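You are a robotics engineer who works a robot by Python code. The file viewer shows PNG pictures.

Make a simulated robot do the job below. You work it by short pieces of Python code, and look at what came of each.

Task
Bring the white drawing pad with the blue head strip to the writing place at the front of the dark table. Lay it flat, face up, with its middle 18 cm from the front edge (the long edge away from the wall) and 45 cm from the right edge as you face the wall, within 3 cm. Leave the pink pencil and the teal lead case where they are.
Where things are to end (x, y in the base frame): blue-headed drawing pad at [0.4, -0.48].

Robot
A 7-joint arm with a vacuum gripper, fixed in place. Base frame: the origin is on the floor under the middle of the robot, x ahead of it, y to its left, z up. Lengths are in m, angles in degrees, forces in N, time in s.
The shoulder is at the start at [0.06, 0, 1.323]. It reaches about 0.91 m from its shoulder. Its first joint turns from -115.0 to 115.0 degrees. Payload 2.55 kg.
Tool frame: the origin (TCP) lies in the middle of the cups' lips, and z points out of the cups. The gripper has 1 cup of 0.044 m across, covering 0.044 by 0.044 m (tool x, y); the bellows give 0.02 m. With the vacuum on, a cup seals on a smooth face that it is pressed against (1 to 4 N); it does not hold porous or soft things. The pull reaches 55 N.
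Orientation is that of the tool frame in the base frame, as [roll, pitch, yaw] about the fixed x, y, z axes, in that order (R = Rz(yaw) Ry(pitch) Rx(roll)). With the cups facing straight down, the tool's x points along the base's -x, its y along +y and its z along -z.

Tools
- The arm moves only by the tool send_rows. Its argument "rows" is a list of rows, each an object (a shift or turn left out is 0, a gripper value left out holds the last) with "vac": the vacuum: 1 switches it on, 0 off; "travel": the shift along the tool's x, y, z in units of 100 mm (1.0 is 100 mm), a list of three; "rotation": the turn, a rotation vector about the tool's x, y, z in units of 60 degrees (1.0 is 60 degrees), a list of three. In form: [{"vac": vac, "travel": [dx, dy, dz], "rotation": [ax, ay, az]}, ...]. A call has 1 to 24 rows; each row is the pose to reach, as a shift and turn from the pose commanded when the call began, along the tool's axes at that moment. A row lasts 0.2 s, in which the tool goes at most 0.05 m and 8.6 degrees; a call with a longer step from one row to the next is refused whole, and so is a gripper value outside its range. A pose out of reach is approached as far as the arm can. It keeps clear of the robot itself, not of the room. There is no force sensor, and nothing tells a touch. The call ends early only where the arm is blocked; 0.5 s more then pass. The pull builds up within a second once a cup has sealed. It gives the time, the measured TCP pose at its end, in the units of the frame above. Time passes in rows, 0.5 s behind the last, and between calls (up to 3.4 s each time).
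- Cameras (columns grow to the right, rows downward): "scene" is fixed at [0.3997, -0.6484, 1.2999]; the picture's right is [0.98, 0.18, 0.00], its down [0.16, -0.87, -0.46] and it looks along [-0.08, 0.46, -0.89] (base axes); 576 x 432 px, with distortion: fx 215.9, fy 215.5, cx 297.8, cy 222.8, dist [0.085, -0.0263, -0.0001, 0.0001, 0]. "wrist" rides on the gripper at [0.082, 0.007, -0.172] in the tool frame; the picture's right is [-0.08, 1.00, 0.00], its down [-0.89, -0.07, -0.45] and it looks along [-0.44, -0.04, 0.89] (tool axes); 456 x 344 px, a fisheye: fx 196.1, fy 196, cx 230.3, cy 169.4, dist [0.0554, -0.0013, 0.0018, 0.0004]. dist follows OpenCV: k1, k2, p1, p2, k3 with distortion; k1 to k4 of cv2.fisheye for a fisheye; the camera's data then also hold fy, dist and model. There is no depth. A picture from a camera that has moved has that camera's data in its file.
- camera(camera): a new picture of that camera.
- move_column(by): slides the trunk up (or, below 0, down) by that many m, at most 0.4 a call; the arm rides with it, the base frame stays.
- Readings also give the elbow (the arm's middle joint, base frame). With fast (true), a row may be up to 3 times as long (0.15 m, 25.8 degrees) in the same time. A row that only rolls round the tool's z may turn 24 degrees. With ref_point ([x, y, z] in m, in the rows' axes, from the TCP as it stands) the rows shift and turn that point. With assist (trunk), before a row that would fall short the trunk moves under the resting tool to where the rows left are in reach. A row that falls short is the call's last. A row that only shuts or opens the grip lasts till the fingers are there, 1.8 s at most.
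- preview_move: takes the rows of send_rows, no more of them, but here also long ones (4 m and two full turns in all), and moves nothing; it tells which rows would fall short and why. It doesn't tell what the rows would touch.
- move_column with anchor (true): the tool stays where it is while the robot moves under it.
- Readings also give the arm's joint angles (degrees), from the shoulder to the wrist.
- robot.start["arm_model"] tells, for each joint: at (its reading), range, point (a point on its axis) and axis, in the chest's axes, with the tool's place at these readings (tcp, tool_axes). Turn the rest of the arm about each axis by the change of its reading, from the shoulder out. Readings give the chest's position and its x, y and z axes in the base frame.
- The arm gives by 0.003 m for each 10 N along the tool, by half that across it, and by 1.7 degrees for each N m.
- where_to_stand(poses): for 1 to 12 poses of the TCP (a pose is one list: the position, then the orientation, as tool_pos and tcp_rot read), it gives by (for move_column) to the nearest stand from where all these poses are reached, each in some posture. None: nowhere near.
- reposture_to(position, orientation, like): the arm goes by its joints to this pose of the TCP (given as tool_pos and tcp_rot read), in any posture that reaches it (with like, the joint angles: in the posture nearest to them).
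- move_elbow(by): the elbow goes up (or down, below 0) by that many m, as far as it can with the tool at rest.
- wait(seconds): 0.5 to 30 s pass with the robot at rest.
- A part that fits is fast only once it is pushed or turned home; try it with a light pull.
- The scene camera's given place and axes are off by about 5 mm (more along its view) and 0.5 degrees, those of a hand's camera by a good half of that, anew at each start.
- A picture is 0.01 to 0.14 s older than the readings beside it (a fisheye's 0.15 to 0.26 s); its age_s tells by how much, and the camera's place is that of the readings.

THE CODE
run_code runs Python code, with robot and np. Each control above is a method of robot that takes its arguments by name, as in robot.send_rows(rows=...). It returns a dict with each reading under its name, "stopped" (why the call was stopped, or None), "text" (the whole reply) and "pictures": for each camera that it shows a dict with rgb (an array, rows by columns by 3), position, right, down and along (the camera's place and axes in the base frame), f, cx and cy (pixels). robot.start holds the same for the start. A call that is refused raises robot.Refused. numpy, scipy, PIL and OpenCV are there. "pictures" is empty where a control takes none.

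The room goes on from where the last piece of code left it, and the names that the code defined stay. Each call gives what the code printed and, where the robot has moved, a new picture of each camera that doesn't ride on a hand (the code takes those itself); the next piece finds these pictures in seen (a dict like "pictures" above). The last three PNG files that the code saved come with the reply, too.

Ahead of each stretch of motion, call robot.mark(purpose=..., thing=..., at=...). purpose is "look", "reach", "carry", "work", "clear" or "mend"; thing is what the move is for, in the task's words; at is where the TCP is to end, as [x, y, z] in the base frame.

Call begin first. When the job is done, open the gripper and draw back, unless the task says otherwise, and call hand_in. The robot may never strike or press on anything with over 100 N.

Request:
begin()

```text
The code runs in /workdir/runs/start0.
time_s: 0.0
tool_pos: [0.4593, -0.228, 0.9926]
tcp_rot: [-180.0, -0.1, -179.9]
joint angles: [29.7, 32.8, 29.2, 81.0, 0.0, 36.9, -29.7]
elbow: [0.2667, -0.1226, 1.4947]
trunk travel left (down, up): [-0.875, 0.115]
chest position: [0.0009, -0.0004, 1.3229]
chest axes: [[1.0, -0.0004, -0.0009], [0.0004, 1.0, -0.0001], [0.0009, 0.0001, 1.0]]
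at 0 s; pictures: scene
```

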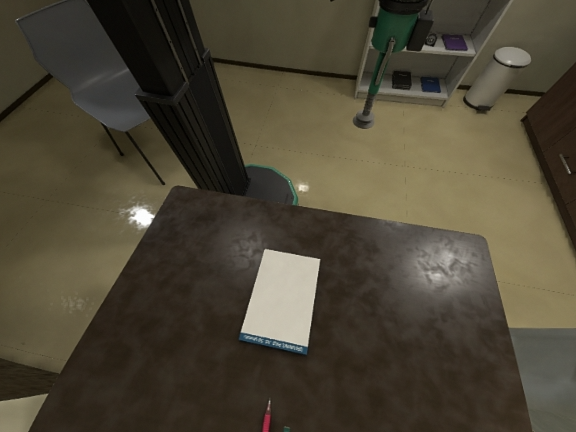

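```python
import pprint
s=robot.start
for k,v in s.items():
    if k!='pictures': print(k, v)
for k,p in s['pictures'].items():
    print(k,{a:b for a,b in p.items() if a!='rgb'})
from PIL import Image
r=robot.camera(camera='wrist'); w=r['pictures']['wrist']
print({a:b for a,b in w.items() if a!='rgb'})
Image.fromarray(w['rgb']).resize((1368,1032),Image.LANCZOS).save('w0.png')
sc=s['pictures']['scene']
Image.fromarray(sc['rgb']).resize((1728,1296),Image.LANCZOS).save('s0.png')
```

```text
stopped None
text time_s: 0.0
tool_pos: [0.4593, -0.228, 0.9926]
tcp_rot: [-180.0, -0.1, -179.9]
joint angles: [29.7, 32.8, 29.2, 81.0, 0.0, 36.9, -29.7]
elbow: [0.2667, -0.1226, 1.4947]
trunk travel left (down, up): [-0.875, 0.115]
chest position: [0.0009, -0.0004, 1.3229]
chest axes: [[1.0, -0.0004, -0.0009], [0.0004, 1.0, -0.0001], [0.0009, 0.0001, 1.0]]
time_s 0.0
tool_pos [0.4593, -0.228, 0.9926]
tcp_rot [-180.0, -0.1, -179.9]
joint angles [29.7, 32.8, 29.2, 81.0, 0.0, 36.9, -29.7]
elbow [0.2667, -0.1226, 1.4947]
trunk travel left (down, up) [-0.875, 0.115]
chest position [0.0009, -0.0004, 1.3229]
chest axes [[1.0, -0.0004, -0.0009], [0.0004, 1.0, -0.0001], [0.0009, 0.0001, 1.0]]
arm_model {'at': [29.69, 32.84, 29.24, 80.99, 0.0, 36.93, -29.67], 'range': [[-112.0, 112.0], [-18.0, 155.0], [-26.0, 95.0], [2.0, 147.0], [-164.0, 164.0], [-115.0, 55.0], [-172.0, 172.0]], 'point': [[0.0589, -0.0001, -0.0997], [0.0588, -0.0001, 0.0003], [0.1325, -0.0423, 0.1321], [0.2674, -0.1193, 0.1741], [0.3452, -0.1635, 0.1148], [0.4576, -0.2275, -0.057], [0.4576, -0.2275, -0.127]], 'axis': [[0.0009, 0.0001, -1.0], [0.4954, 0.8687, 0.0006], [0.4954, 0.8687, 0.0006], [0.4954, 0.8687, 0.0006], [0.5227, -0.2976, -0.7989], [0.4954, 0.8687, 0.0005], [0.0009, 0.0001, -1.0]], 'slides': [False, False, False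, False, False, False, False], 'tcp': [0.4578, -0.2275, -0.33], 'tool_axes': [[-1.0, 0.0004, -0.0009], [0.0004, 1.0, 0.0001], [0.0009, 0.0001, -1.0]]}
scene {'position': array([ 0.3997, -0.6484,  1.2999]), 'right': array([0.9832, 0.1823, 0.    ]), 'down': array([ 0.1615, -0.8712, -0.4637]), 'along': array([-0.0845,  0.4559, -0.886 ]), 'f': 215.9, 'cx': 297.8, 'cy': 222.8, 'fy': 215.5, 'dist': array([ 0.085 , -0.0263, -0.0001,  0.0001,  0.    ]), 'model': 'radial', 'age_s': 0.028}
wrist {'position': array([ 0.3777, -0.2208,  1.1645]), 'right': array([7.990e-02, 9.968e-01, 1.000e-04]), 'down': array([ 0.8924, -0.0716,  0.4455]), 'along': array([ 0.444 , -0.0356, -0.8953]), 'f': 196.1, 'cx': 230.3, 'cy': 169.4, 'fy': 196.0, 'dist': array([ 0.0554, -0.0013,  0.0018,  0.0004]), 'model': 'fisheye', 'age_s': 0.203}
{'position': array([ 0.3777, -0.2208,  1.1645]), 'right': array([7.990e-02, 9.968e-01, 1.000e-04]), 'down': array([ 0.8924, -0.0716,  0.4455]), 'along': array([ 0.444 , -0.0356, -0.8953]), 'f': 196.1, 'cx': 230.3, 'cy': 169.4, 'fy': 196.0, 'dist': array([ 0.0554, -0.0013,  0.0018,  0.0004]), 'model': 'fisheye', 'age_s': 0.203}
at 0 s; pictures: w0.png, s0.png
```

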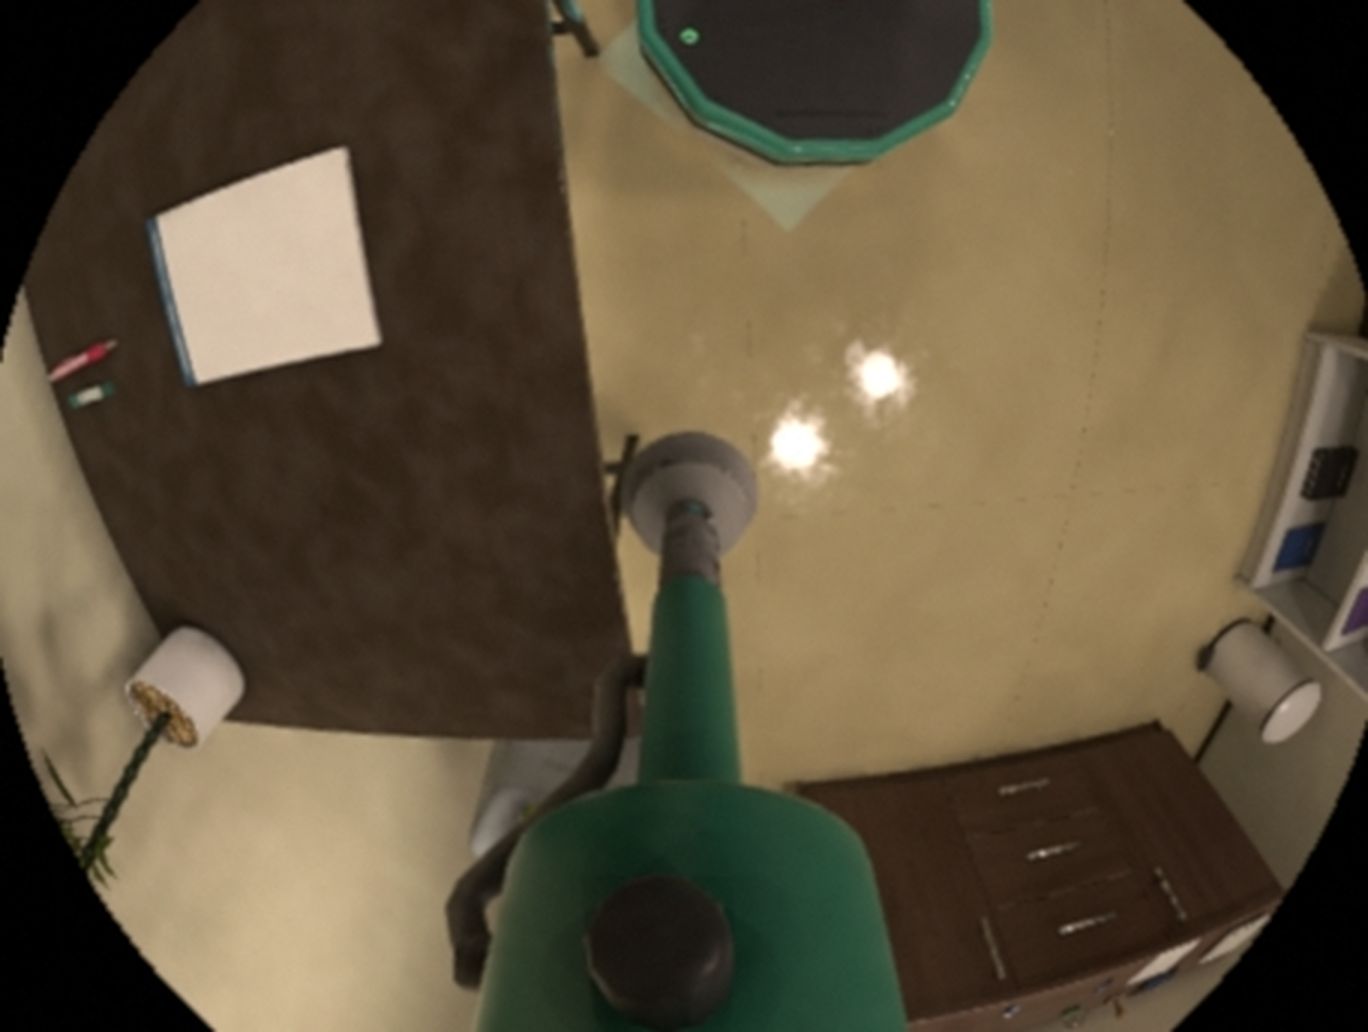

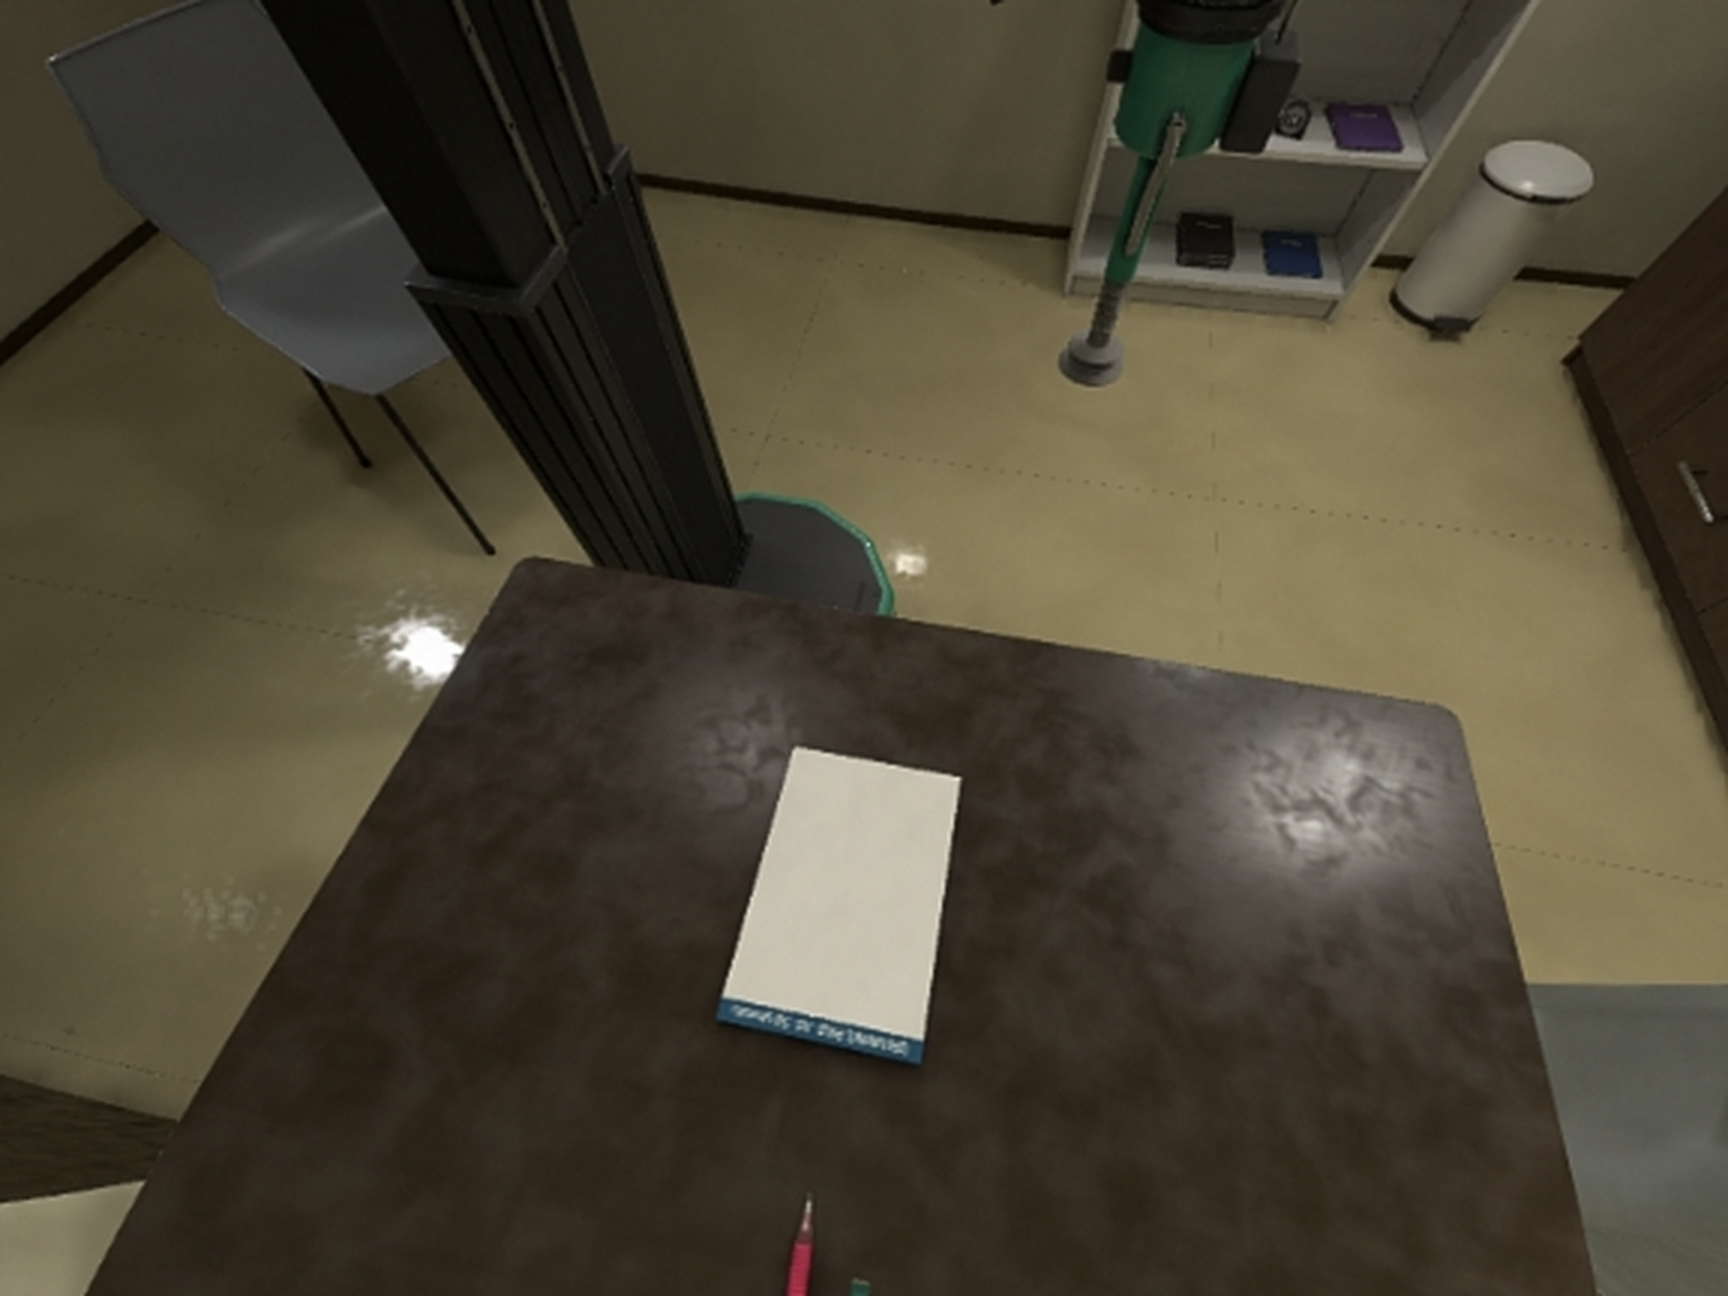

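```python
import cv2
def ray(cam,uv):
    K=np.array([[cam['f'],0,cam['cx']],[0,cam['fy'],cam['cy']],[0,0,1]])
    p=np.array(uv,float).reshape(-1,1,2)
    if cam['model']=='fisheye':
        n=cv2.fisheye.undistortPoints(p,K,np.array(cam['dist']))
    else:
        n=cv2.undistortPointsIter(p,K,np.array(cam['dist']),None,None,(3,100,1e-9))
    n=n.reshape(-1,2)
    d=n[:,:1]*cam['right']+n[:,1:]*cam['down']+cam['along']
    return d/np.linalg.norm(d,axis=1,keepdims=True)
def proj(cam,P):
    P=np.array(P,float).reshape(-1,3)-cam['position']
    q=np.stack([P@cam['right'],P@cam['down'],P@cam['along']],1)
    K=np.array([[cam['f'],0,cam['cx']],[0,cam['fy'],cam['cy']],[0,0,1]])
    if cam['model']=='fisheye':
        return cv2.fisheye.projectPoints(q.reshape(-1,1,3),np.zeros(3),np.zeros(3),K,np.array(cam['dist']))[0].reshape(-1,2)
    return cv2.projectPoints(q,np.zeros(3),np.zeros(3),K,np.array(cam['dist']))[0].reshape(-1,2)
def tri(cams,uvs):
    A=np.zeros((3,3));b=np.zeros(3);ds=[]
    for c,uv in zip(cams,uvs):
        d=ray(c,uv)[0];M=np.eye(3)-np.outer(d,d);A+=M;b+=M@c['position'];ds.append(M)
    P=np.linalg.solve(A,b)
    return P,[np.linalg.norm(M@(P-c['position'])) for M,c in zip(ds,cams)]
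def onz(cam,uv,z):
    d=ray(cam,uv);t=(z-cam['position'][2])/d[:,2]
    return cam['position']+d*t[:,None]
u=lambda p:(np.array(p,float)+0.5)/3-0.5
S=[(795,746),(961,777),(921,1063),(717,1020),(809,1195)]
W=[(347,147),(381,343),(190,386),(148,222),(117,343)]
for a,b in zip(S,W):
    print(tri([sc,w],[u(a),u(b)]))
def crop(img,x0,y0,x1,y1,k,name):
    Image.fromarray(img[y0:y1,x0:x1]).resize(((x1-x0)*k,(y1-y0)*k),Image.BICUBIC).save(name)
crop(sc['rgb'],225,235,335,365,9,'c1.png')
crop(w['rgb'],35,35,145,145,10,'c2.png')
print(proj(sc,s['tool_pos'])*3+1,proj(w,s['tool_pos'])*3+1)
```

```text
(array([ 0.27468488, -0.4590643 ,  0.75179252]), [np.float64(0.0007236757788635973), np.float64(0.0007236757788636752)])
(array([ 0.42422938, -0.46019606,  0.75078917]), [np.float64(3.0179790123003988e-05), np.float64(3.0179790122997506e-05)])
(array([ 0.42456163, -0.67370712,  0.74927338]), [np.float64(0.000876558885320014), np.float64(0.0008765588853201061)])
(array([ 0.27411865, -0.67415713,  0.75127232]), [np.float64(0.0012634367416392194), np.float64(0.001263436741639146)])
(array([ 0.36540219, -0.75663965,  0.75158714]), [np.float64(0.002157190342805287), np.float64(0.002157190342805264)])
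[[1089.80527333  360.58464344]] [[689.8165625  499.17556485]]
at 0 s; pictures: c1.png, c2.png
```

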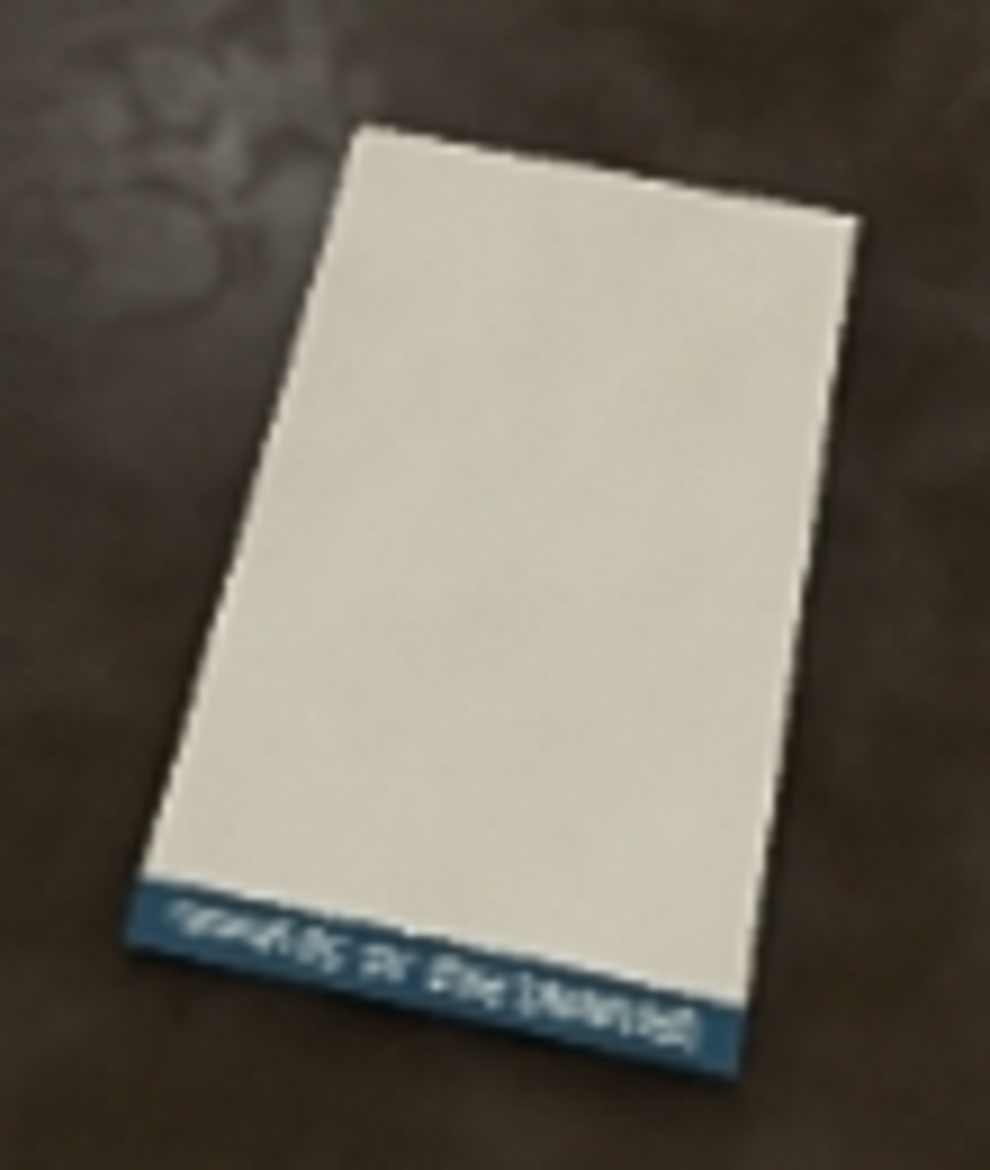

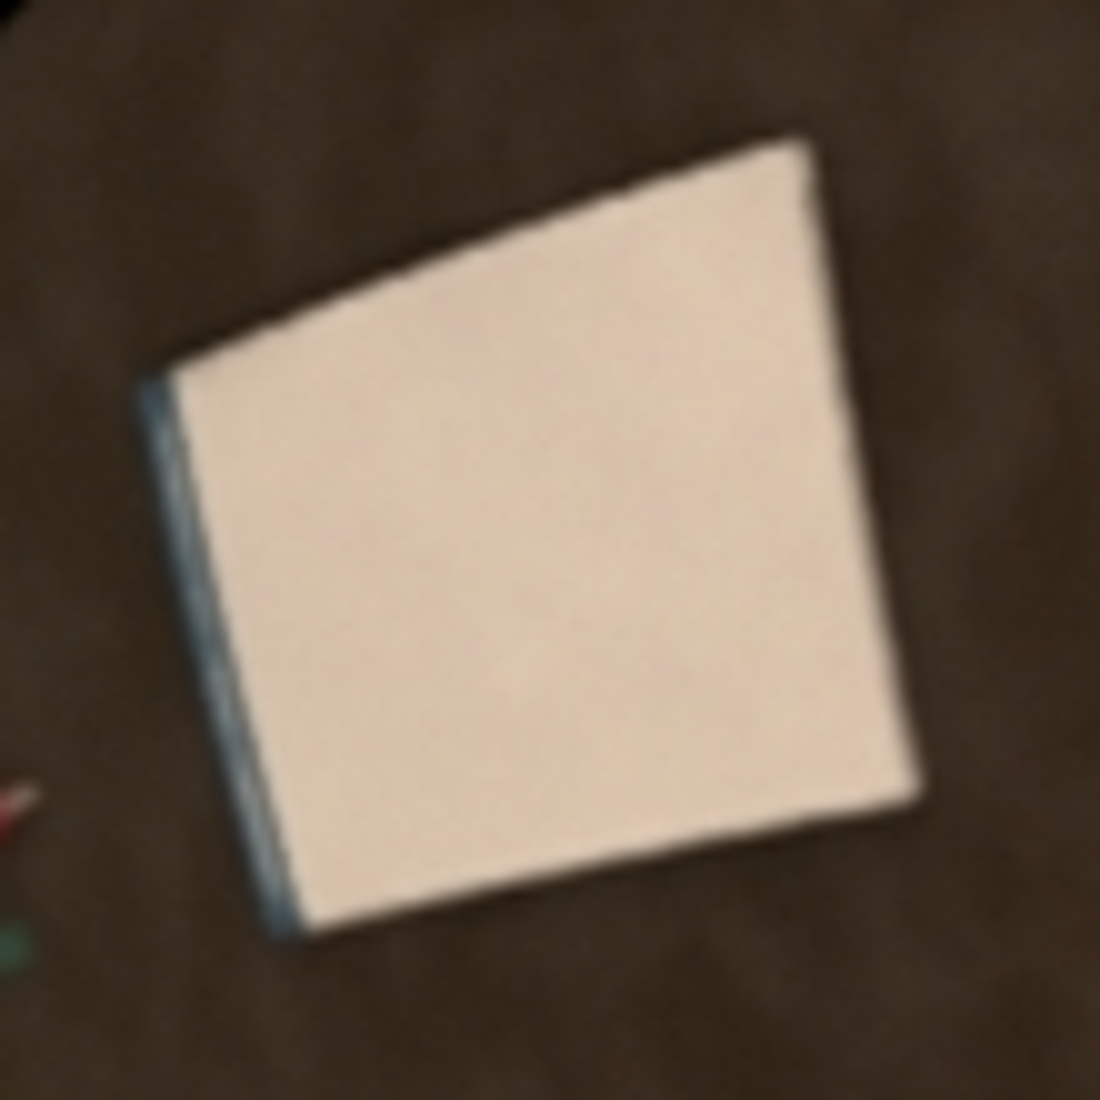

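```python
for z in (0.735,0.742,0.75):
    print(z)
    print(' front',onz(sc,u([(600,567),(890,616),(1200,668),(1430,703)]),z).round(3).tolist())
    print(' right',onz(sc,u([(500,590),(400,759),(180,1120),(90,1290)]),z).round(3).tolist())
    print(' left',onz(sc,u([(1465,740),(1527,985),(1597,1290)]),z).round(3).tolist())
    print(' wfront',onz(w,u([(549,20),(568,220),(598,420),(628,630)]),z).round(3).tolist())
    print(' wleft',onz(w,u([(240,722),(400,736),(580,739)]),z).round(3).tolist())
cs=lambda p:np.array([225,235])+(np.array(p,float)+.5)/9-.5
cw=lambda p:np.array([35,35])+(np.array(p,float)+.5)/10-.5
S=[(358,124),(861,216),(741,1082),(123,943),(748,1005),(141,876)]
W=[(806,134),(924,796),(274,943),(137,383),(307,932),(173,372)]
for a,b in zip(S,W): print(tri([sc,w],[cs(a),cw(b)]))
print(onz(sc,cs(S),0.75))
print(robot.where_to_stand(poses=[[0.349,-0.567,0.74,180,0,180],[0.4,-0.48,0.74,180,0,180],[0.4,-0.48,0.9,180,0,180]])['text'])
print(robot.preview_move(rows=[{'travel':[1.1,-3.39,1.8]},{'travel':[1.1,-3.39,2.5]},{'travel':[0.6,-2.52,2.5]}])['text'])
```

```text
0.735
 front [[0.019, -0.294, 0.735], [0.33, -0.298, 0.735], [0.637, -0.302, 0.735], [0.836, -0.302, 0.735]]
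 right [[-0.067, -0.341, 0.735], [-0.068, -0.526, 0.735], [-0.073, -0.791, 0.735], [-0.072, -0.885, 0.735]]
 left [[0.859, -0.335, 0.735], [0.86, -0.534, 0.735], [0.859, -0.71, 0.735]]
 wfront [[0.213, -0.305, 0.735], [0.358, -0.306, 0.735], [0.509, -0.304, 0.735], [0.71, -0.307, 0.735]]
 wleft [[0.857, -0.861, 0.735], [0.859, -0.602, 0.735], [0.858, -0.381, 0.735]]
0.742
 front [[0.023, -0.299, 0.742], [0.331, -0.302, 0.742], [0.634, -0.307, 0.742], [0.831, -0.307, 0.742]]
 right [[-0.061, -0.345, 0.742], [-0.063, -0.527, 0.742], [-0.067, -0.79, 0.742], [-0.066, -0.882, 0.742]]
 left [[0.853, -0.339, 0.742], [0.854, -0.535, 0.742], [0.853, -0.709, 0.742]]
 wfront [[0.215, -0.304, 0.742], [0.358, -0.305, 0.742], [0.507, -0.302, 0.742], [0.705, -0.305, 0.742]]
 wleft [[0.85, -0.851, 0.742], [0.851, -0.596, 0.742], [0.851, -0.378, 0.742]]
0.75
 front [[0.029, -0.304, 0.75], [0.332, -0.307, 0.75], [0.63, -0.311, 0.75], [0.825, -0.312, 0.75]]
 right [[-0.055, -0.349, 0.75], [-0.056, -0.529, 0.75], [-0.06, -0.788, 0.75], [-0.06, -0.879, 0.75]]
 left [[0.846, -0.343, 0.75], [0.847, -0.537, 0.75], [0.847, -0.709, 0.75]]
 wfront [[0.218, -0.302, 0.75], [0.359, -0.303, 0.75], [0.504, -0.301, 0.75], [0.699, -0.304, 0.75]]
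 wleft [[0.841, -0.839, 0.75], [0.842, -0.589, 0.75], [0.842, -0.375, 0.75]]
(array([ 0.27341625, -0.45920533,  0.7518462 ]), [np.float64(0.00033163178436267175), np.float64(0.00033163178436275566)])
(array([ 0.42474592, -0.45969942,  0.75052561]), [np.float64(5.960471397306442e-05), np.float64(5.9604713973089716e-05)])
(array([ 0.42496961, -0.67482313,  0.75257109]), [np.float64(0.0007455789332886633), np.float64(0.0007455789332886886)])
(array([ 0.27269391, -0.67360803,  0.75368409]), [np.float64(0.0004525715720351289), np.float64(0.000452571572035117)])
(array([ 0.42412913, -0.65942886,  0.75381699]), [np.float64(0.000746083086044984), np.float64(0.0007460830860451231)])
(array([ 0.27323799, -0.65936655,  0.75371334]), [np.float64(0.0012161508731921478), np.float64(0.0012161508731920157)])
[[ 0.27264942 -0.45853401  0.75      ]
 [ 0.42482943 -0.45951306  0.75      ]
 [ 0.42434021 -0.6749966   0.75      ]
 [ 0.27136951 -0.67377395  0.75      ]
 [ 0.42354962 -0.65955642  0.75      ]
 [ 0.27112094 -0.65942685  0.75      ]]
by: None
would fall short: row 1, 2, 3 (row 1: joint 6 at its end (1 is at the shoulder); short by 0.071 m and 0.0 degrees; the last pose is in reach with the trunk moved by -0.1 m; with assist the robot looks for a place from which the rows are in reach)
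at 0 s; pictures: scene
```

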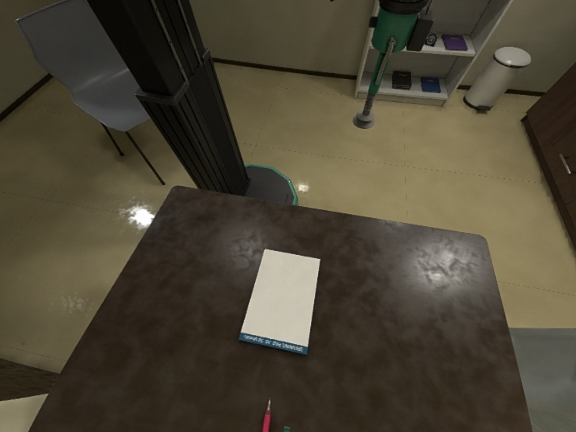

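```python
for P in ([0.349,-0.567,0.74],[0.349,-0.567,0.80],[0.4,-0.48,0.74],[0.4,-0.48,0.8],[0.4,-0.48,0.9],[0.4593,-0.228,0.9926]):
    print(P,robot.where_to_stand(poses=[P+[180,0,180]])['text'])
print(robot.where_to_stand(poses=[[0.349,-0.567,0.74,180,0,180],[0.4,-0.48,0.74,180,0,180],[0.4,-0.48,0.82,180,0,180],[0.349,-0.567,0.80,180,0,180]])['text'])
from scipy.spatial.transform import Rotation as Rot
from scipy.optimize import least_squares
am=s['arm_model']
def fk(q):
    R=np.eye(3);t=np.zeros(3);pts=[]
    for i in range(7):
        a=np.array(am['axis'][i]);a/=np.linalg.norm(a);p=np.array(am['point'][i])
        pts.append(R@p+t)
        Ri=Rot.from_rotvec(a*np.radians(q[i]-am['at'][i])).as_matrix()
        t=R@(p-Ri@p)+t;R=R@Ri
    return R@np.array(am['tcp'])+t,R@np.array(am['tool_axes']).T,pts
Rd=np.diag([-1.,1,-1])
lo,hi=np.array(am['range']).T
def ik(P,h,q0=am['at']):
    def f(q):
        p,R,_=fk(q)
        return np.r_[(p+[0.001,0,h]-P)*100,Rot.from_matrix(R@Rd.T).as_rotvec()*30,(q-np.array(q0))*1e-4]
    r=least_squares(f,q0,bounds=(lo,hi));return r.x.round(0),round(np.linalg.norm(r.fun[:6]),2)
for dh in (0,-.05,-.1,-.15,-.2,-.25,-.3):
    print(dh)
    for P in ([0.349,-0.567,0.74],[0.349,-0.567,0.80],[0.4,-0.48,0.74],[0.4,-0.48,0.9],[0.4593,-0.228,0.9926]):
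        print('  ',P,*ik(np.array(P),1.3229+dh))
```

```text
[0.349, -0.567, 0.74] by: None
[0.349, -0.567, 0.8] by: None
[0.4, -0.48, 0.74] by: -0.2
[0.4, -0.48, 0.8] by: None
[0.4, -0.48, 0.9] by: None
[0.4593, -0.228, 0.9926] by: 0.0
by: None
0
   [0.349, -0.567, 0.74] [ 63. 117. -13.  19.  -0.  50. -63.] 5.66
   [0.349, -0.567, 0.8] [ 63. 111. -13.  22.  -0.  55. -63.] 3.71
   [0.4, -0.48, 0.74] [ 55. 118. -13.  19.  -0.  53. -55.] 2.28
   [0.4, -0.48, 0.9] [ 55.  78.   8.  40.  -0.  54. -55.] 0.0
   [0.4593, -0.228, 0.9926] [ 30.  33.  29.  81.  -0.  37. -30.] 0.0
-0.05
   [0.349, -0.567, 0.74] [ 63. 113. -13.  20.  -0.  55. -63.] 3.99
   [0.349, -0.567, 0.8] [ 63. 102. -13.  32.  -0.  55. -63.] 2.71
   [0.4, -0.48, 0.74] [ 55. 110. -13.  27.  -0.  55. -55.] 0.66
   [0.4, -0.48, 0.9] [ 55.  70.   7.  48.  -0.  55. -55.] 0.0
   [0.4593, -0.228, 0.9926] [ 30.  27.  27.  83.  -0.  42. -30.] 0.0
-0.1
   [0.349, -0.567, 0.74] [ 63. 104. -13.  30.  -0.  55. -63.] 2.86
   [0.349, -0.567, 0.8] [ 63.  93. -13.  42.  -0.  55. -63.] 2.31
   [0.4, -0.48, 0.74] [ 55.  93.   2.  31.  -0.  54. -55.] 0.0
   [0.4, -0.48, 0.9] [ 55.  72. -13.  65.  -0.  55. -55.] 0.38
   [0.4593, -0.228, 0.9926] [ 30.  23.  25.  84.  -0.  48. -30.] 0.0
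-0.15
   [0.349, -0.567, 0.74] [ 63.  95. -13.  40.  -0.  55. -63.] 2.35
   [0.349, -0.567, 0.8] [ 63.  84. -13.  50.  -0.  55. -63.] 2.39
   [0.4, -0.48, 0.74] [ 55.  80.   8.  39.  -0.  54. -55.] 0.0
   [0.4, -0.48, 0.9] [ 55.  64. -13.  71.  -0.  55. -55.] 1.35
   [0.4593, -0.228, 0.9926] [ 30.  19.  21.  85.  -0.  55. -30.] 0.0
-0.2
   [0.349, -0.567, 0.74] [ 63.  86. -13.  48.  -0.  55. -63.] 2.34
   [0.349, -0.567, 0.8] [ 63.  76. -13.  57.  -0.  55. -63.] 2.85
   [0.4, -0.48, 0.74] [ 55.  71.  10.  44.  -0.  55. -55.] 0.0
   [0.4, -0.48, 0.9] [ 55.  57. -13.  76.  -0.  55. -55.] 2.6
   [0.4593, -0.228, 0.9926] [ 30.  30. -13. 105.  -0.  55. -30.] 1.5
-0.25
   [0.349, -0.567, 0.74] [ 63.  78. -13.  56.  -0.  55. -63.] 2.73
   [0.349, -0.567, 0.8] [ 63.  69. -13.  63.  -0.  55. -63.] 3.64
   [0.4, -0.48, 0.74] [ 55.  74. -13.  64.  -0.  55. -55.] 0.23
   [0.4, -0.48, 0.9] [ 55.  50. -13.  81.  -0.  55. -55.] 4.1
   [0.4593, -0.228, 0.9926] [ 30.  24. -13. 108.  -0.  55. -30.] 3.95
-0.3
   [0.349, -0.567, 0.74] [ 63.  70. -13.  62.  -0.  55. -63.] 3.46
   [0.349, -0.567, 0.8] [ 63.  62. -13.  68.  -0.  55. -63.] 4.73
   [0.4, -0.48, 0.74] [ 55.  66. -13.  70.  -0.  55. -55.] 1.13
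   [0.4, -0.48, 0.9] [ 55.  44. -13.  84.  -0.  55. -55.] 5.83
   [0.4593, -0.228, 0.9926] [ 30.  18. -13. 110.  -0.  55. -30.] 6.54
at 0 s; pictures: scene
```

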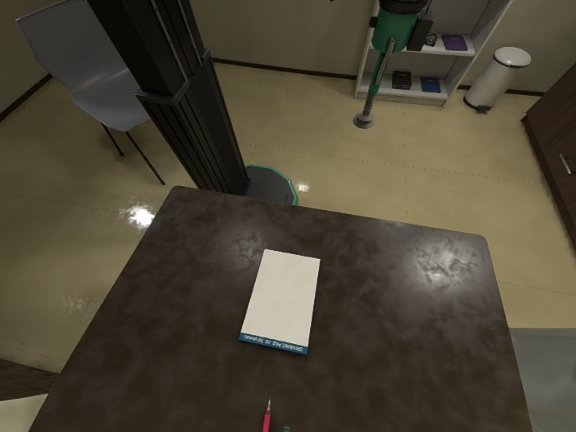

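```python
def rmax(zrel,q6=55):
    best=0
    for r in np.arange(0.52,0.63,0.002):
        P=np.array([0.06+r*0.454,-r*0.891,zrel+1.3229])
        q,e=ik(P,1.3229,[60,80,0,45,0,50,-60])
        if e<0.02: best=r
        else: break
    return round(best,3)
for zrel in (-0.5,-0.47,-0.44,-0.42,-0.40,-0.37,-0.34): print(zrel,rmax(zrel))
p0=np.array(s['tool_pos'])
def rel(P,dh): 
    d=np.array(P)-[0,0,dh]-p0
    return {'travel':(np.array([-d[0],d[1],-d[2]])*10).tolist()}
for g in ([0.329,-0.527],[0.326,-0.522],[0.324,-0.517]):
  for dh in (-0.13,-0.15,-0.17):
    print(g,dh,robot.preview_move(rows=[rel(g+[0.80],dh),rel(g+[0.765],dh),rel(g+[0.738],dh),rel(g+[0.79],dh),rel([g[0]+0.051,g[1]+0.087,0.79],dh),rel([g[0]+0.051,g[1]+0.087,0.74],dh),rel([g[0]+0.051,g[1]+0.087,0.86],dh)])['text'])
```

```text
-0.5 0.588
-0.47 0.594
-0.44 0.596
-0.42 0.596
-0.4 0.596
-0.37 0.592
-0.34 0.586
[0.329, -0.527] -0.13 every row is in reach
[0.329, -0.527] -0.15 every row is in reach
[0.329, -0.527] -0.17 every row is in reach
[0.326, -0.522] -0.13 every row is in reach
[0.326, -0.522] -0.15 every row is in reach
[0.326, -0.522] -0.17 every row is in reach
[0.324, -0.517] -0.13 every row is in reach
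[0.324, -0.517] -0.15 every row is in reach
[0.324, -0.517] -0.17 every row is in reach
at 0 s; pictures: scene
```

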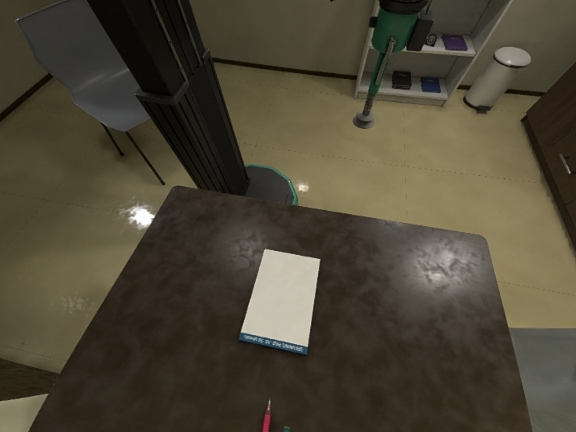

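```python
G=np.array([0.328,-0.525])
def rows_from(p_from,pts,vac=None):
    out=[]
    for i,P in enumerate(pts):
        d=np.array(P)-p_from
        r={'travel':(np.array([-d[0],d[1],-d[2]])*10).tolist()}
        if vac is not None: r['vac']=vac[i] if hasattr(vac,'__len__') else vac
        out.append(r)
    return out
def bez(ctrl,n,ease=True):
    from math import comb
    ctrl=np.array(ctrl,float);m=len(ctrl)-1
    t=np.linspace(0,1,400)
    C=sum(comb(m,k)*(t**k*(1-t)**(m-k))[:,None]*ctrl[k] for k in range(m+1))
    L=np.r_[0,np.cumsum(np.linalg.norm(np.diff(C,axis=0),axis=1))]
    x=np.arange(1,n+1)/n
    sN=(0.6*(3*x**2-2*x**3)+0.4*x) if ease else x
    return np.stack([np.interp(sN*L[-1],L,C[:,j]) for j in range(3)],1)
robot.mark(purpose='reach',thing='white drawing pad with the blue head strip',at=[0.328,-0.525,0.79])
r1=robot.move_column(by=-0.14);print(r1['text'])
w1=robot.camera(camera='wrist')['pictures']['wrist']
p=np.array(r1['tool_pos'])
pts=bez([p,[G[0]+0.02,G[1]+0.045,p[2]],[G[0],G[1],0.79]],10)
print(np.linalg.norm(np.diff(np.vstack([p,pts]),axis=0),axis=1).round(3))
rows=rows_from(p,pts,0)
pv=robot.preview_move(rows=rows)['text'];print(pv)
if 'every row' in pv and r1['stopped'] is None:
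    r2=robot.send_rows(rows=rows);print(r2['text'])
    robot_last=r2
    w2=robot.camera(camera='wrist')['pictures']['wrist']
    Image.fromarray(w2['rgb']).resize((1368,1032),Image.LANCZOS).save('w2.png')
Image.fromarray(w1['rgb']).resize((1368,1032),Image.LANCZOS).save('w1.png')
```

```text
time_s: 2.3
tool_pos: [0.46, -0.2272, 0.8527]
tcp_rot: [-180.0, -0.1, -179.9]
joint angles: [29.7, 32.6, 29.7, 80.6, 0.0, 37.1, -29.6]
elbow: [0.2685, -0.1185, 1.3577]
trunk travel left (down, up): [-0.735, 0.255]
chest position: [0.0012, 0.0, 1.1843]
chest axes: [[1.0, 0.0, -0.0008], [0.0, 1.0, -0.0002], [0.0008, 0.0002, 1.0]]
[0.019 0.029 0.036 0.041 0.044 0.044 0.041 0.036 0.029 0.019]
every row is in reach
time_s: 5.1
tool_pos: [0.3262, -0.526, 0.7868]
tcp_rot: [179.9, -0.1, -179.9]
joint angles: [63.1, 71.5, 12.6, 41.1, -0.1, 54.8, -63.0]
elbow: [0.2018, -0.2748, 1.2141]
joints allow a turn about the tool's z of: [230.0, -110.0]
trunk travel left (down, up): [-0.735, 0.255]
chest position: [0.001, -0.0019, 1.1832]
chest axes: [[1.0, 0.0, -0.0004], [0.0, 1.0, 0.0012], [0.0004, -0.0012, 1.0]]
at 5 s; pictures: scene, w2.png, w1.png
```

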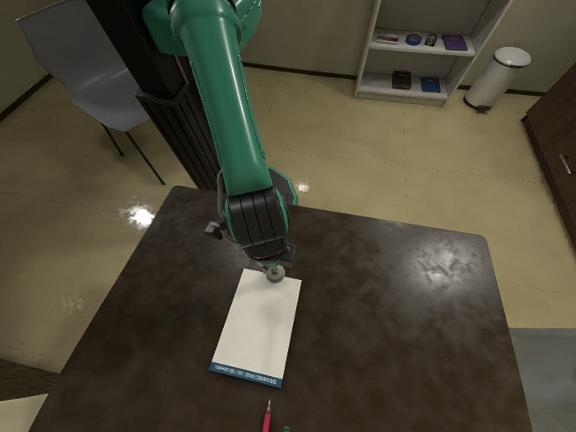

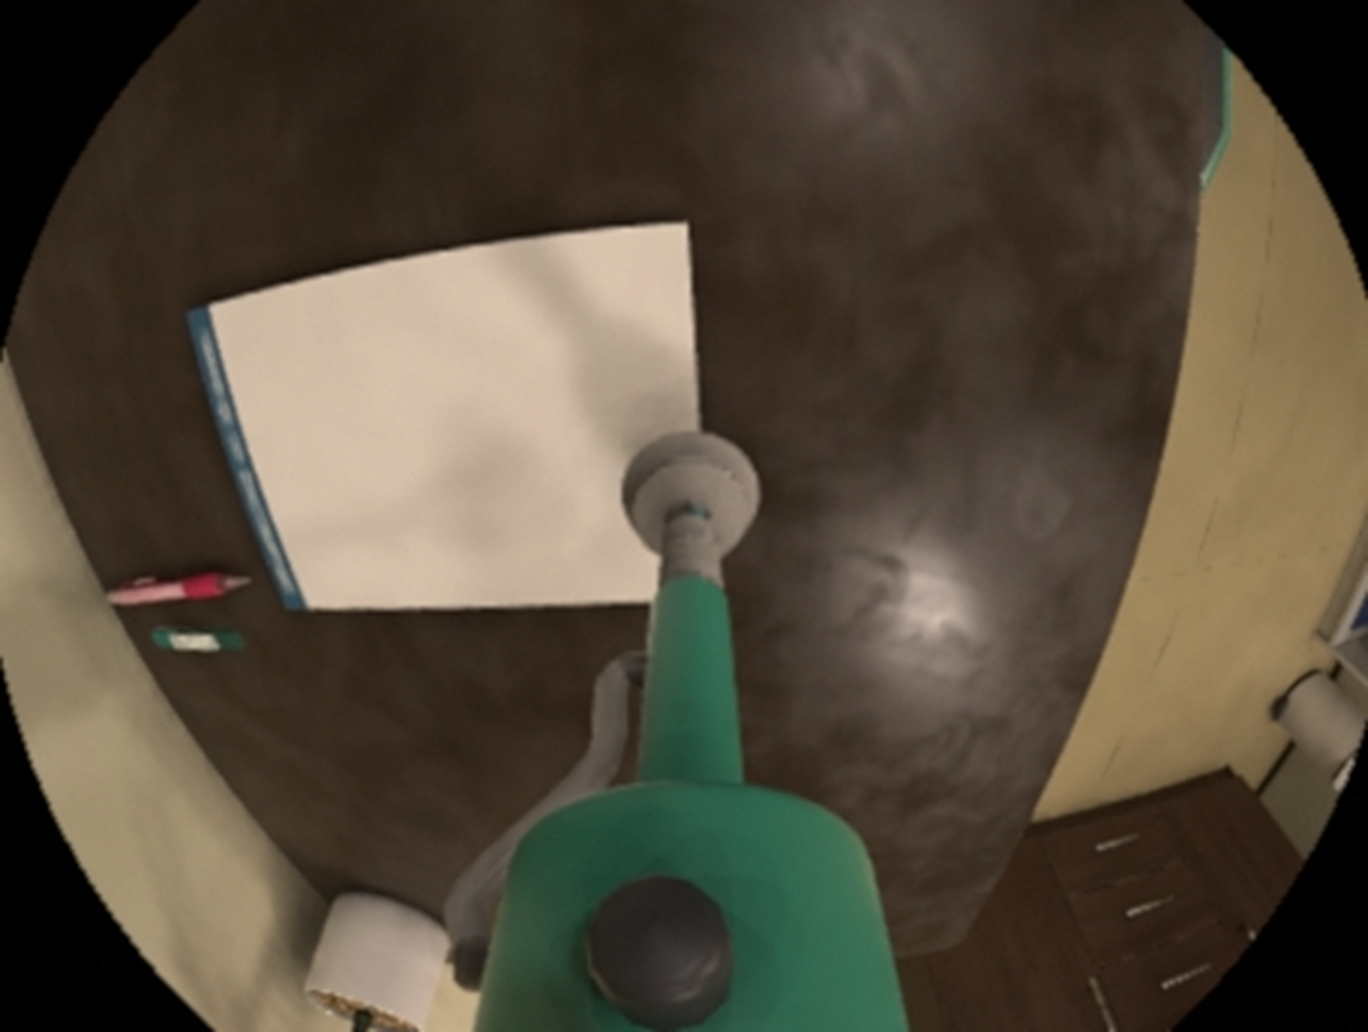

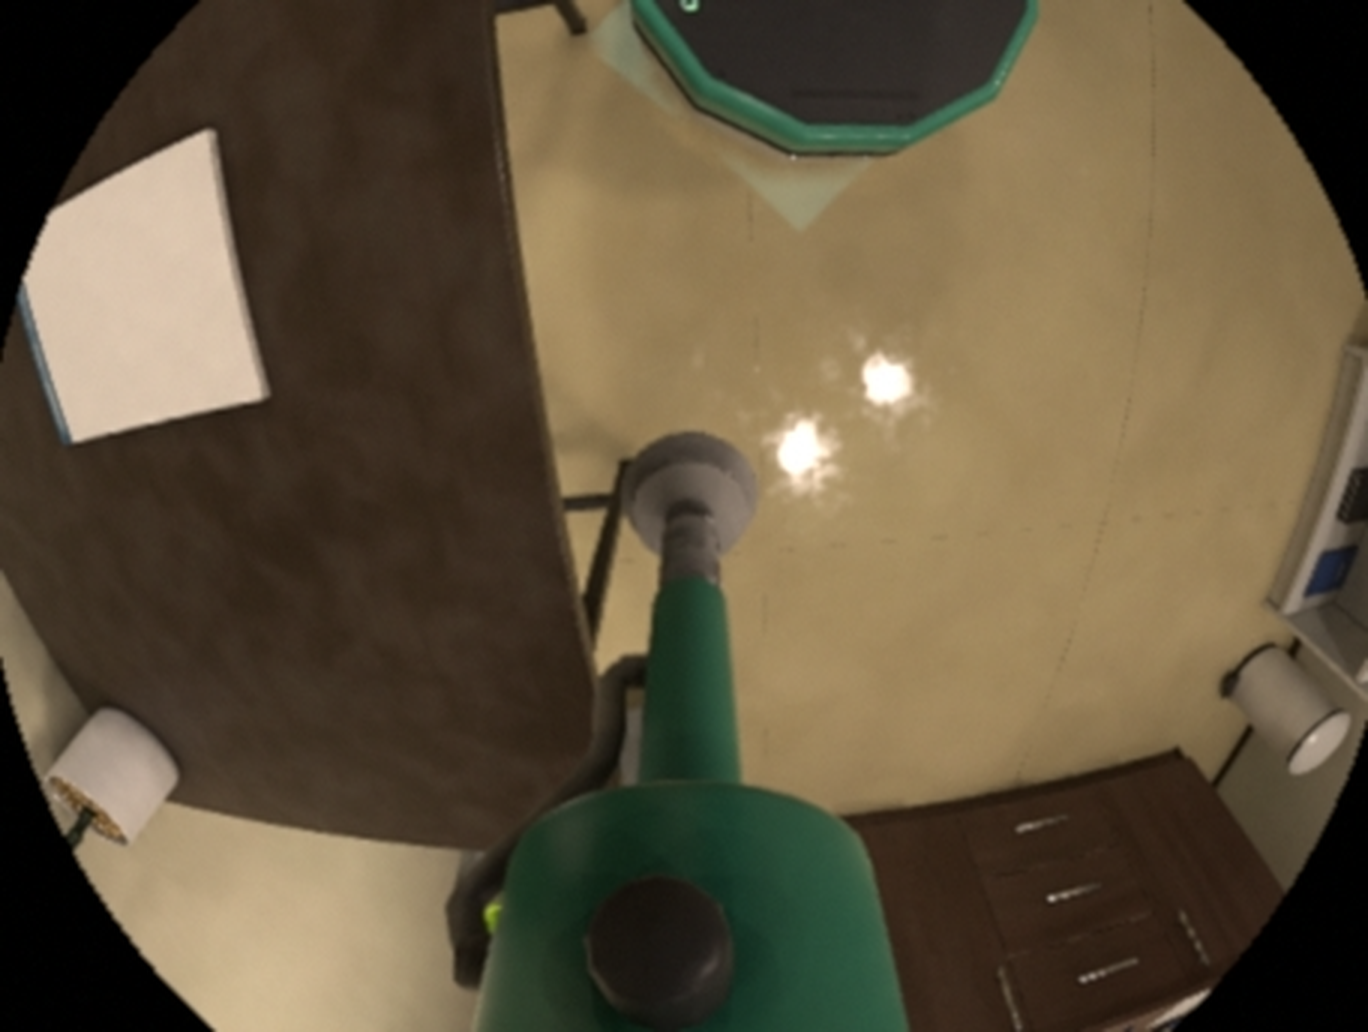

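```python
sc2=seen['scene']
crop(sc2['rgb'],195,245,325,432,7,'c1.png')
print('w1',onz(w1,u([(212,128),(266,396),(68,444)]),0.752).round(3))
print('w2',onz(w2,u([(688,221),(187,313),(285,609),(250,581)]),0.752).round(3))
print('sc',onz(sc2,[(244,268),(301.5,280),(281,388),(208.5,371)],0.752).round(3))
w3=robot.camera(camera='wrist')['pictures']['wrist']
sc3=robot.camera(camera='scene')['pictures']['scene']
print(np.abs(w3['rgb'].astype(int)-w2['rgb']).mean(),np.abs(sc3['rgb'].astype(int)-sc2['rgb']).mean())
crop(w3['rgb'],25,60,260,230,6,'c2.png')
```

```text
w1 [[ 0.275 -0.458  0.752]
 [ 0.423 -0.459  0.752]
 [ 0.424 -0.668  0.752]]
w2 [[ 0.238 -0.518  0.752]
 [ 0.235 -0.732  0.752]
 [ 0.385 -0.736  0.752]
 [ 0.368 -0.752  0.752]]
sc [[ 0.236 -0.52   0.752]
 [ 0.386 -0.524  0.752]
 [ 0.382 -0.738  0.752]
 [ 0.23  -0.737  0.752]]
1.1155714504283967 0.7993519054355281
at 5 s; pictures: c1.png, c2.png
```

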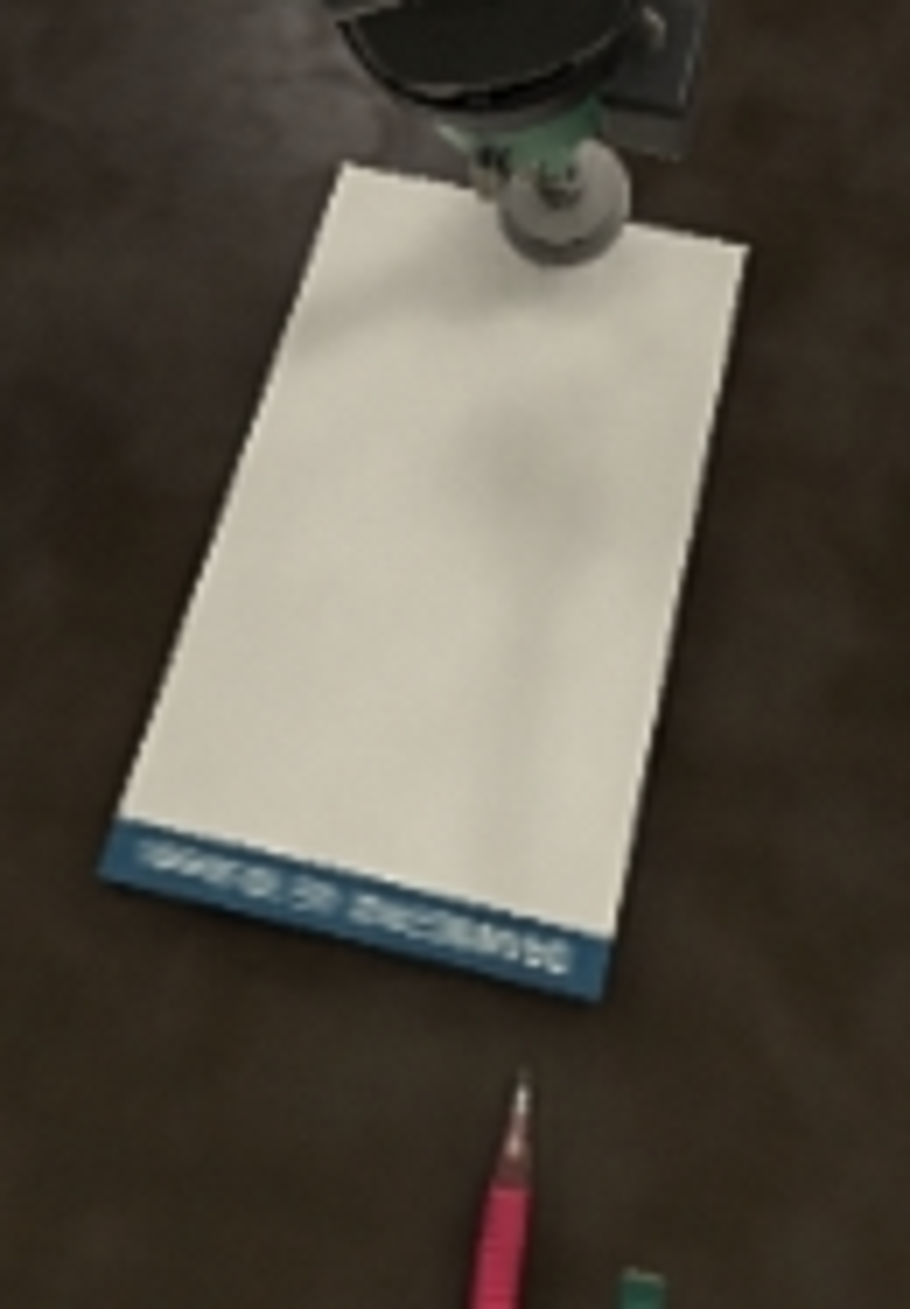

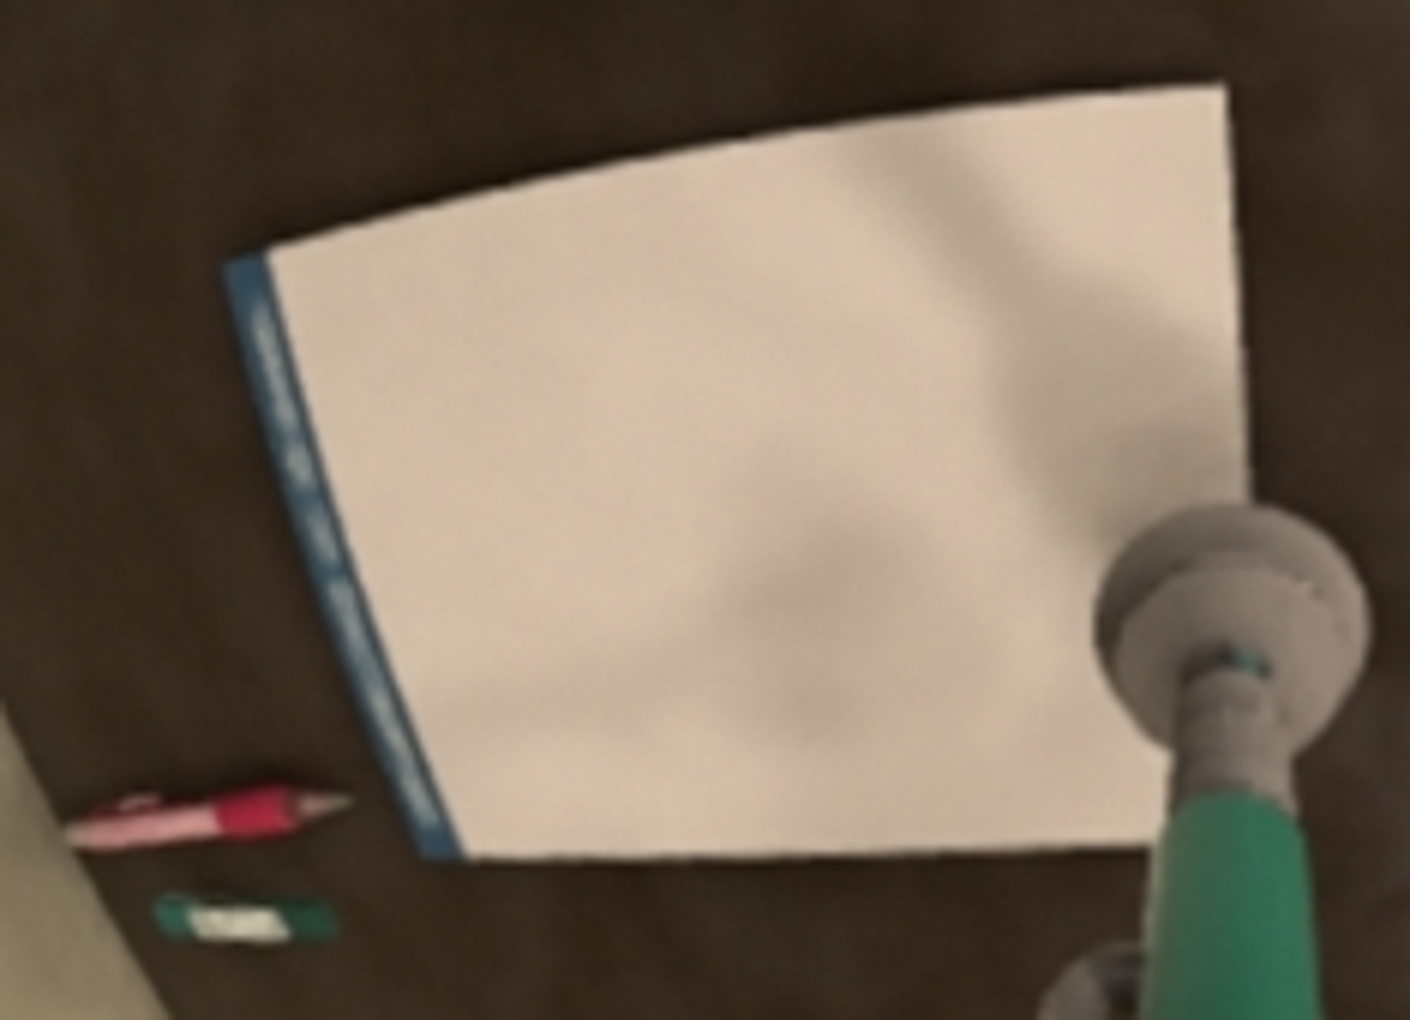

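```python
cs=lambda p:np.array([195,245])+(np.array(p,float)+.5)/7-.5
cw=lambda p:np.array([25,60])+(np.array(p,float)+.5)/6-.5
S=[(343,162),(98,877),(602,1001),(120,817),(614,938),(525,1068)]
W=[(1226,84),(222,266),(422,858),(268,251),(467,857),(354,800)]
for a,b in zip(S,W): print(tri([sc2,w3],[cs(a),cw(b)]))
print('pencil tip from wrist only',tri([w,w3],[u((117,343)),cw((354,800))]))
for z in (0.748,0.752,0.756):
    c=onz(w3,cw(W[:3]),z);d=onz(sc2,cs([S[0],(749,245),S[2],S[1]]),z)
    print(z,np.linalg.norm(c[0]-c[1]).round(4),np.linalg.norm(c[1]-c[2]).round(4),((c[0]+c[2])/2).round(4),d.mean(0).round(4),np.linalg.norm(d[0]-d[3]).round(4),np.linalg.norm(d[0]-d[1]).round(4))
def Rof(r): return Rot.from_euler('xyz',r['tcp_rot'],degrees=True).as_matrix()
def mkrows(r,pts,rots=None,vac=None):
    p=np.array(r['tool_pos']);R=Rof(r);out=[]
    for i,P in enumerate(pts):
        row={'travel':(R.T@(np.array(P)-p)*10).tolist()}
        if rots is not None: row['rotation']=(R.T@np.array(rots[i])/60).tolist()
        if vac is not None: row['vac']=vac[i] if hasattr(vac,'__len__') else vac
        out.append(row)
    return out
G=np.array([0.290,-0.574])
rad=np.r_[G-[0.06,0],0];print(np.linalg.norm(rad));rad/=np.linalg.norm(rad)
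ax=np.cross([0,0,-1.],rad)
for lean in (3,3.5,4,4.5):
    pts=[[*G,0.772],[*G,0.742],[*G,0.80],[G[0]+0.091,G[1]+0.149,0.80],[G[0]+0.091,G[1]+0.149,0.745],[G[0]+0.091,G[1]+0.149,0.88]]
    print(lean,robot.preview_move(rows=mkrows(r2,pts,[ax*lean]*6))['text'])
```

```text
(array([ 0.23713542, -0.51948043,  0.75664558]), [np.float64(0.0018621445561192555), np.float64(0.0018621445561191508)])
(array([ 0.23236287, -0.73401545,  0.75214295]), [np.float64(0.002539659011481865), np.float64(0.002539659011481904)])
(array([ 0.38287505, -0.73606156,  0.75295781]), [np.float64(0.0019711255824882124), np.float64(0.001971125582488031)])
(array([ 0.23260277, -0.7195339 ,  0.75157316]), [np.float64(0.002256341231676776), np.float64(0.0022563412316767895)])
(array([ 0.38318516, -0.72173007,  0.75220893]), [np.float64(0.002112633752307922), np.float64(0.002112633752307831)])
(array([ 0.36569513, -0.75384888,  0.75062824]), [np.float64(0.002928351969240853), np.float64(0.0029283519692411505)])
pencil tip from wrist only (array([ 0.36732783, -0.75133835,  0.75323135]), [np.float64(0.0017845728760463133), np.float64(0.001784572876046407)])
0.748 0.2187 0.1531 [ 0.3129 -0.6289  0.748 ] [ 0.3072 -0.6286  0.748 ] 0.2167 0.1527
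0.752 0.2146 0.1502 [ 0.3116 -0.6268  0.752 ] [ 0.3079 -0.6288  0.752 ] 0.2151 0.1515
0.756 0.2104 0.1473 [ 0.3102 -0.6247  0.756 ] [ 0.3086 -0.6289  0.756 ] 0.2136 0.1504
0.6183655876583042
3 every row is in reach
3.5 every row is in reach
4 every row is in reach
4.5 every row is in reach
at 5 s; pictures: scene
```

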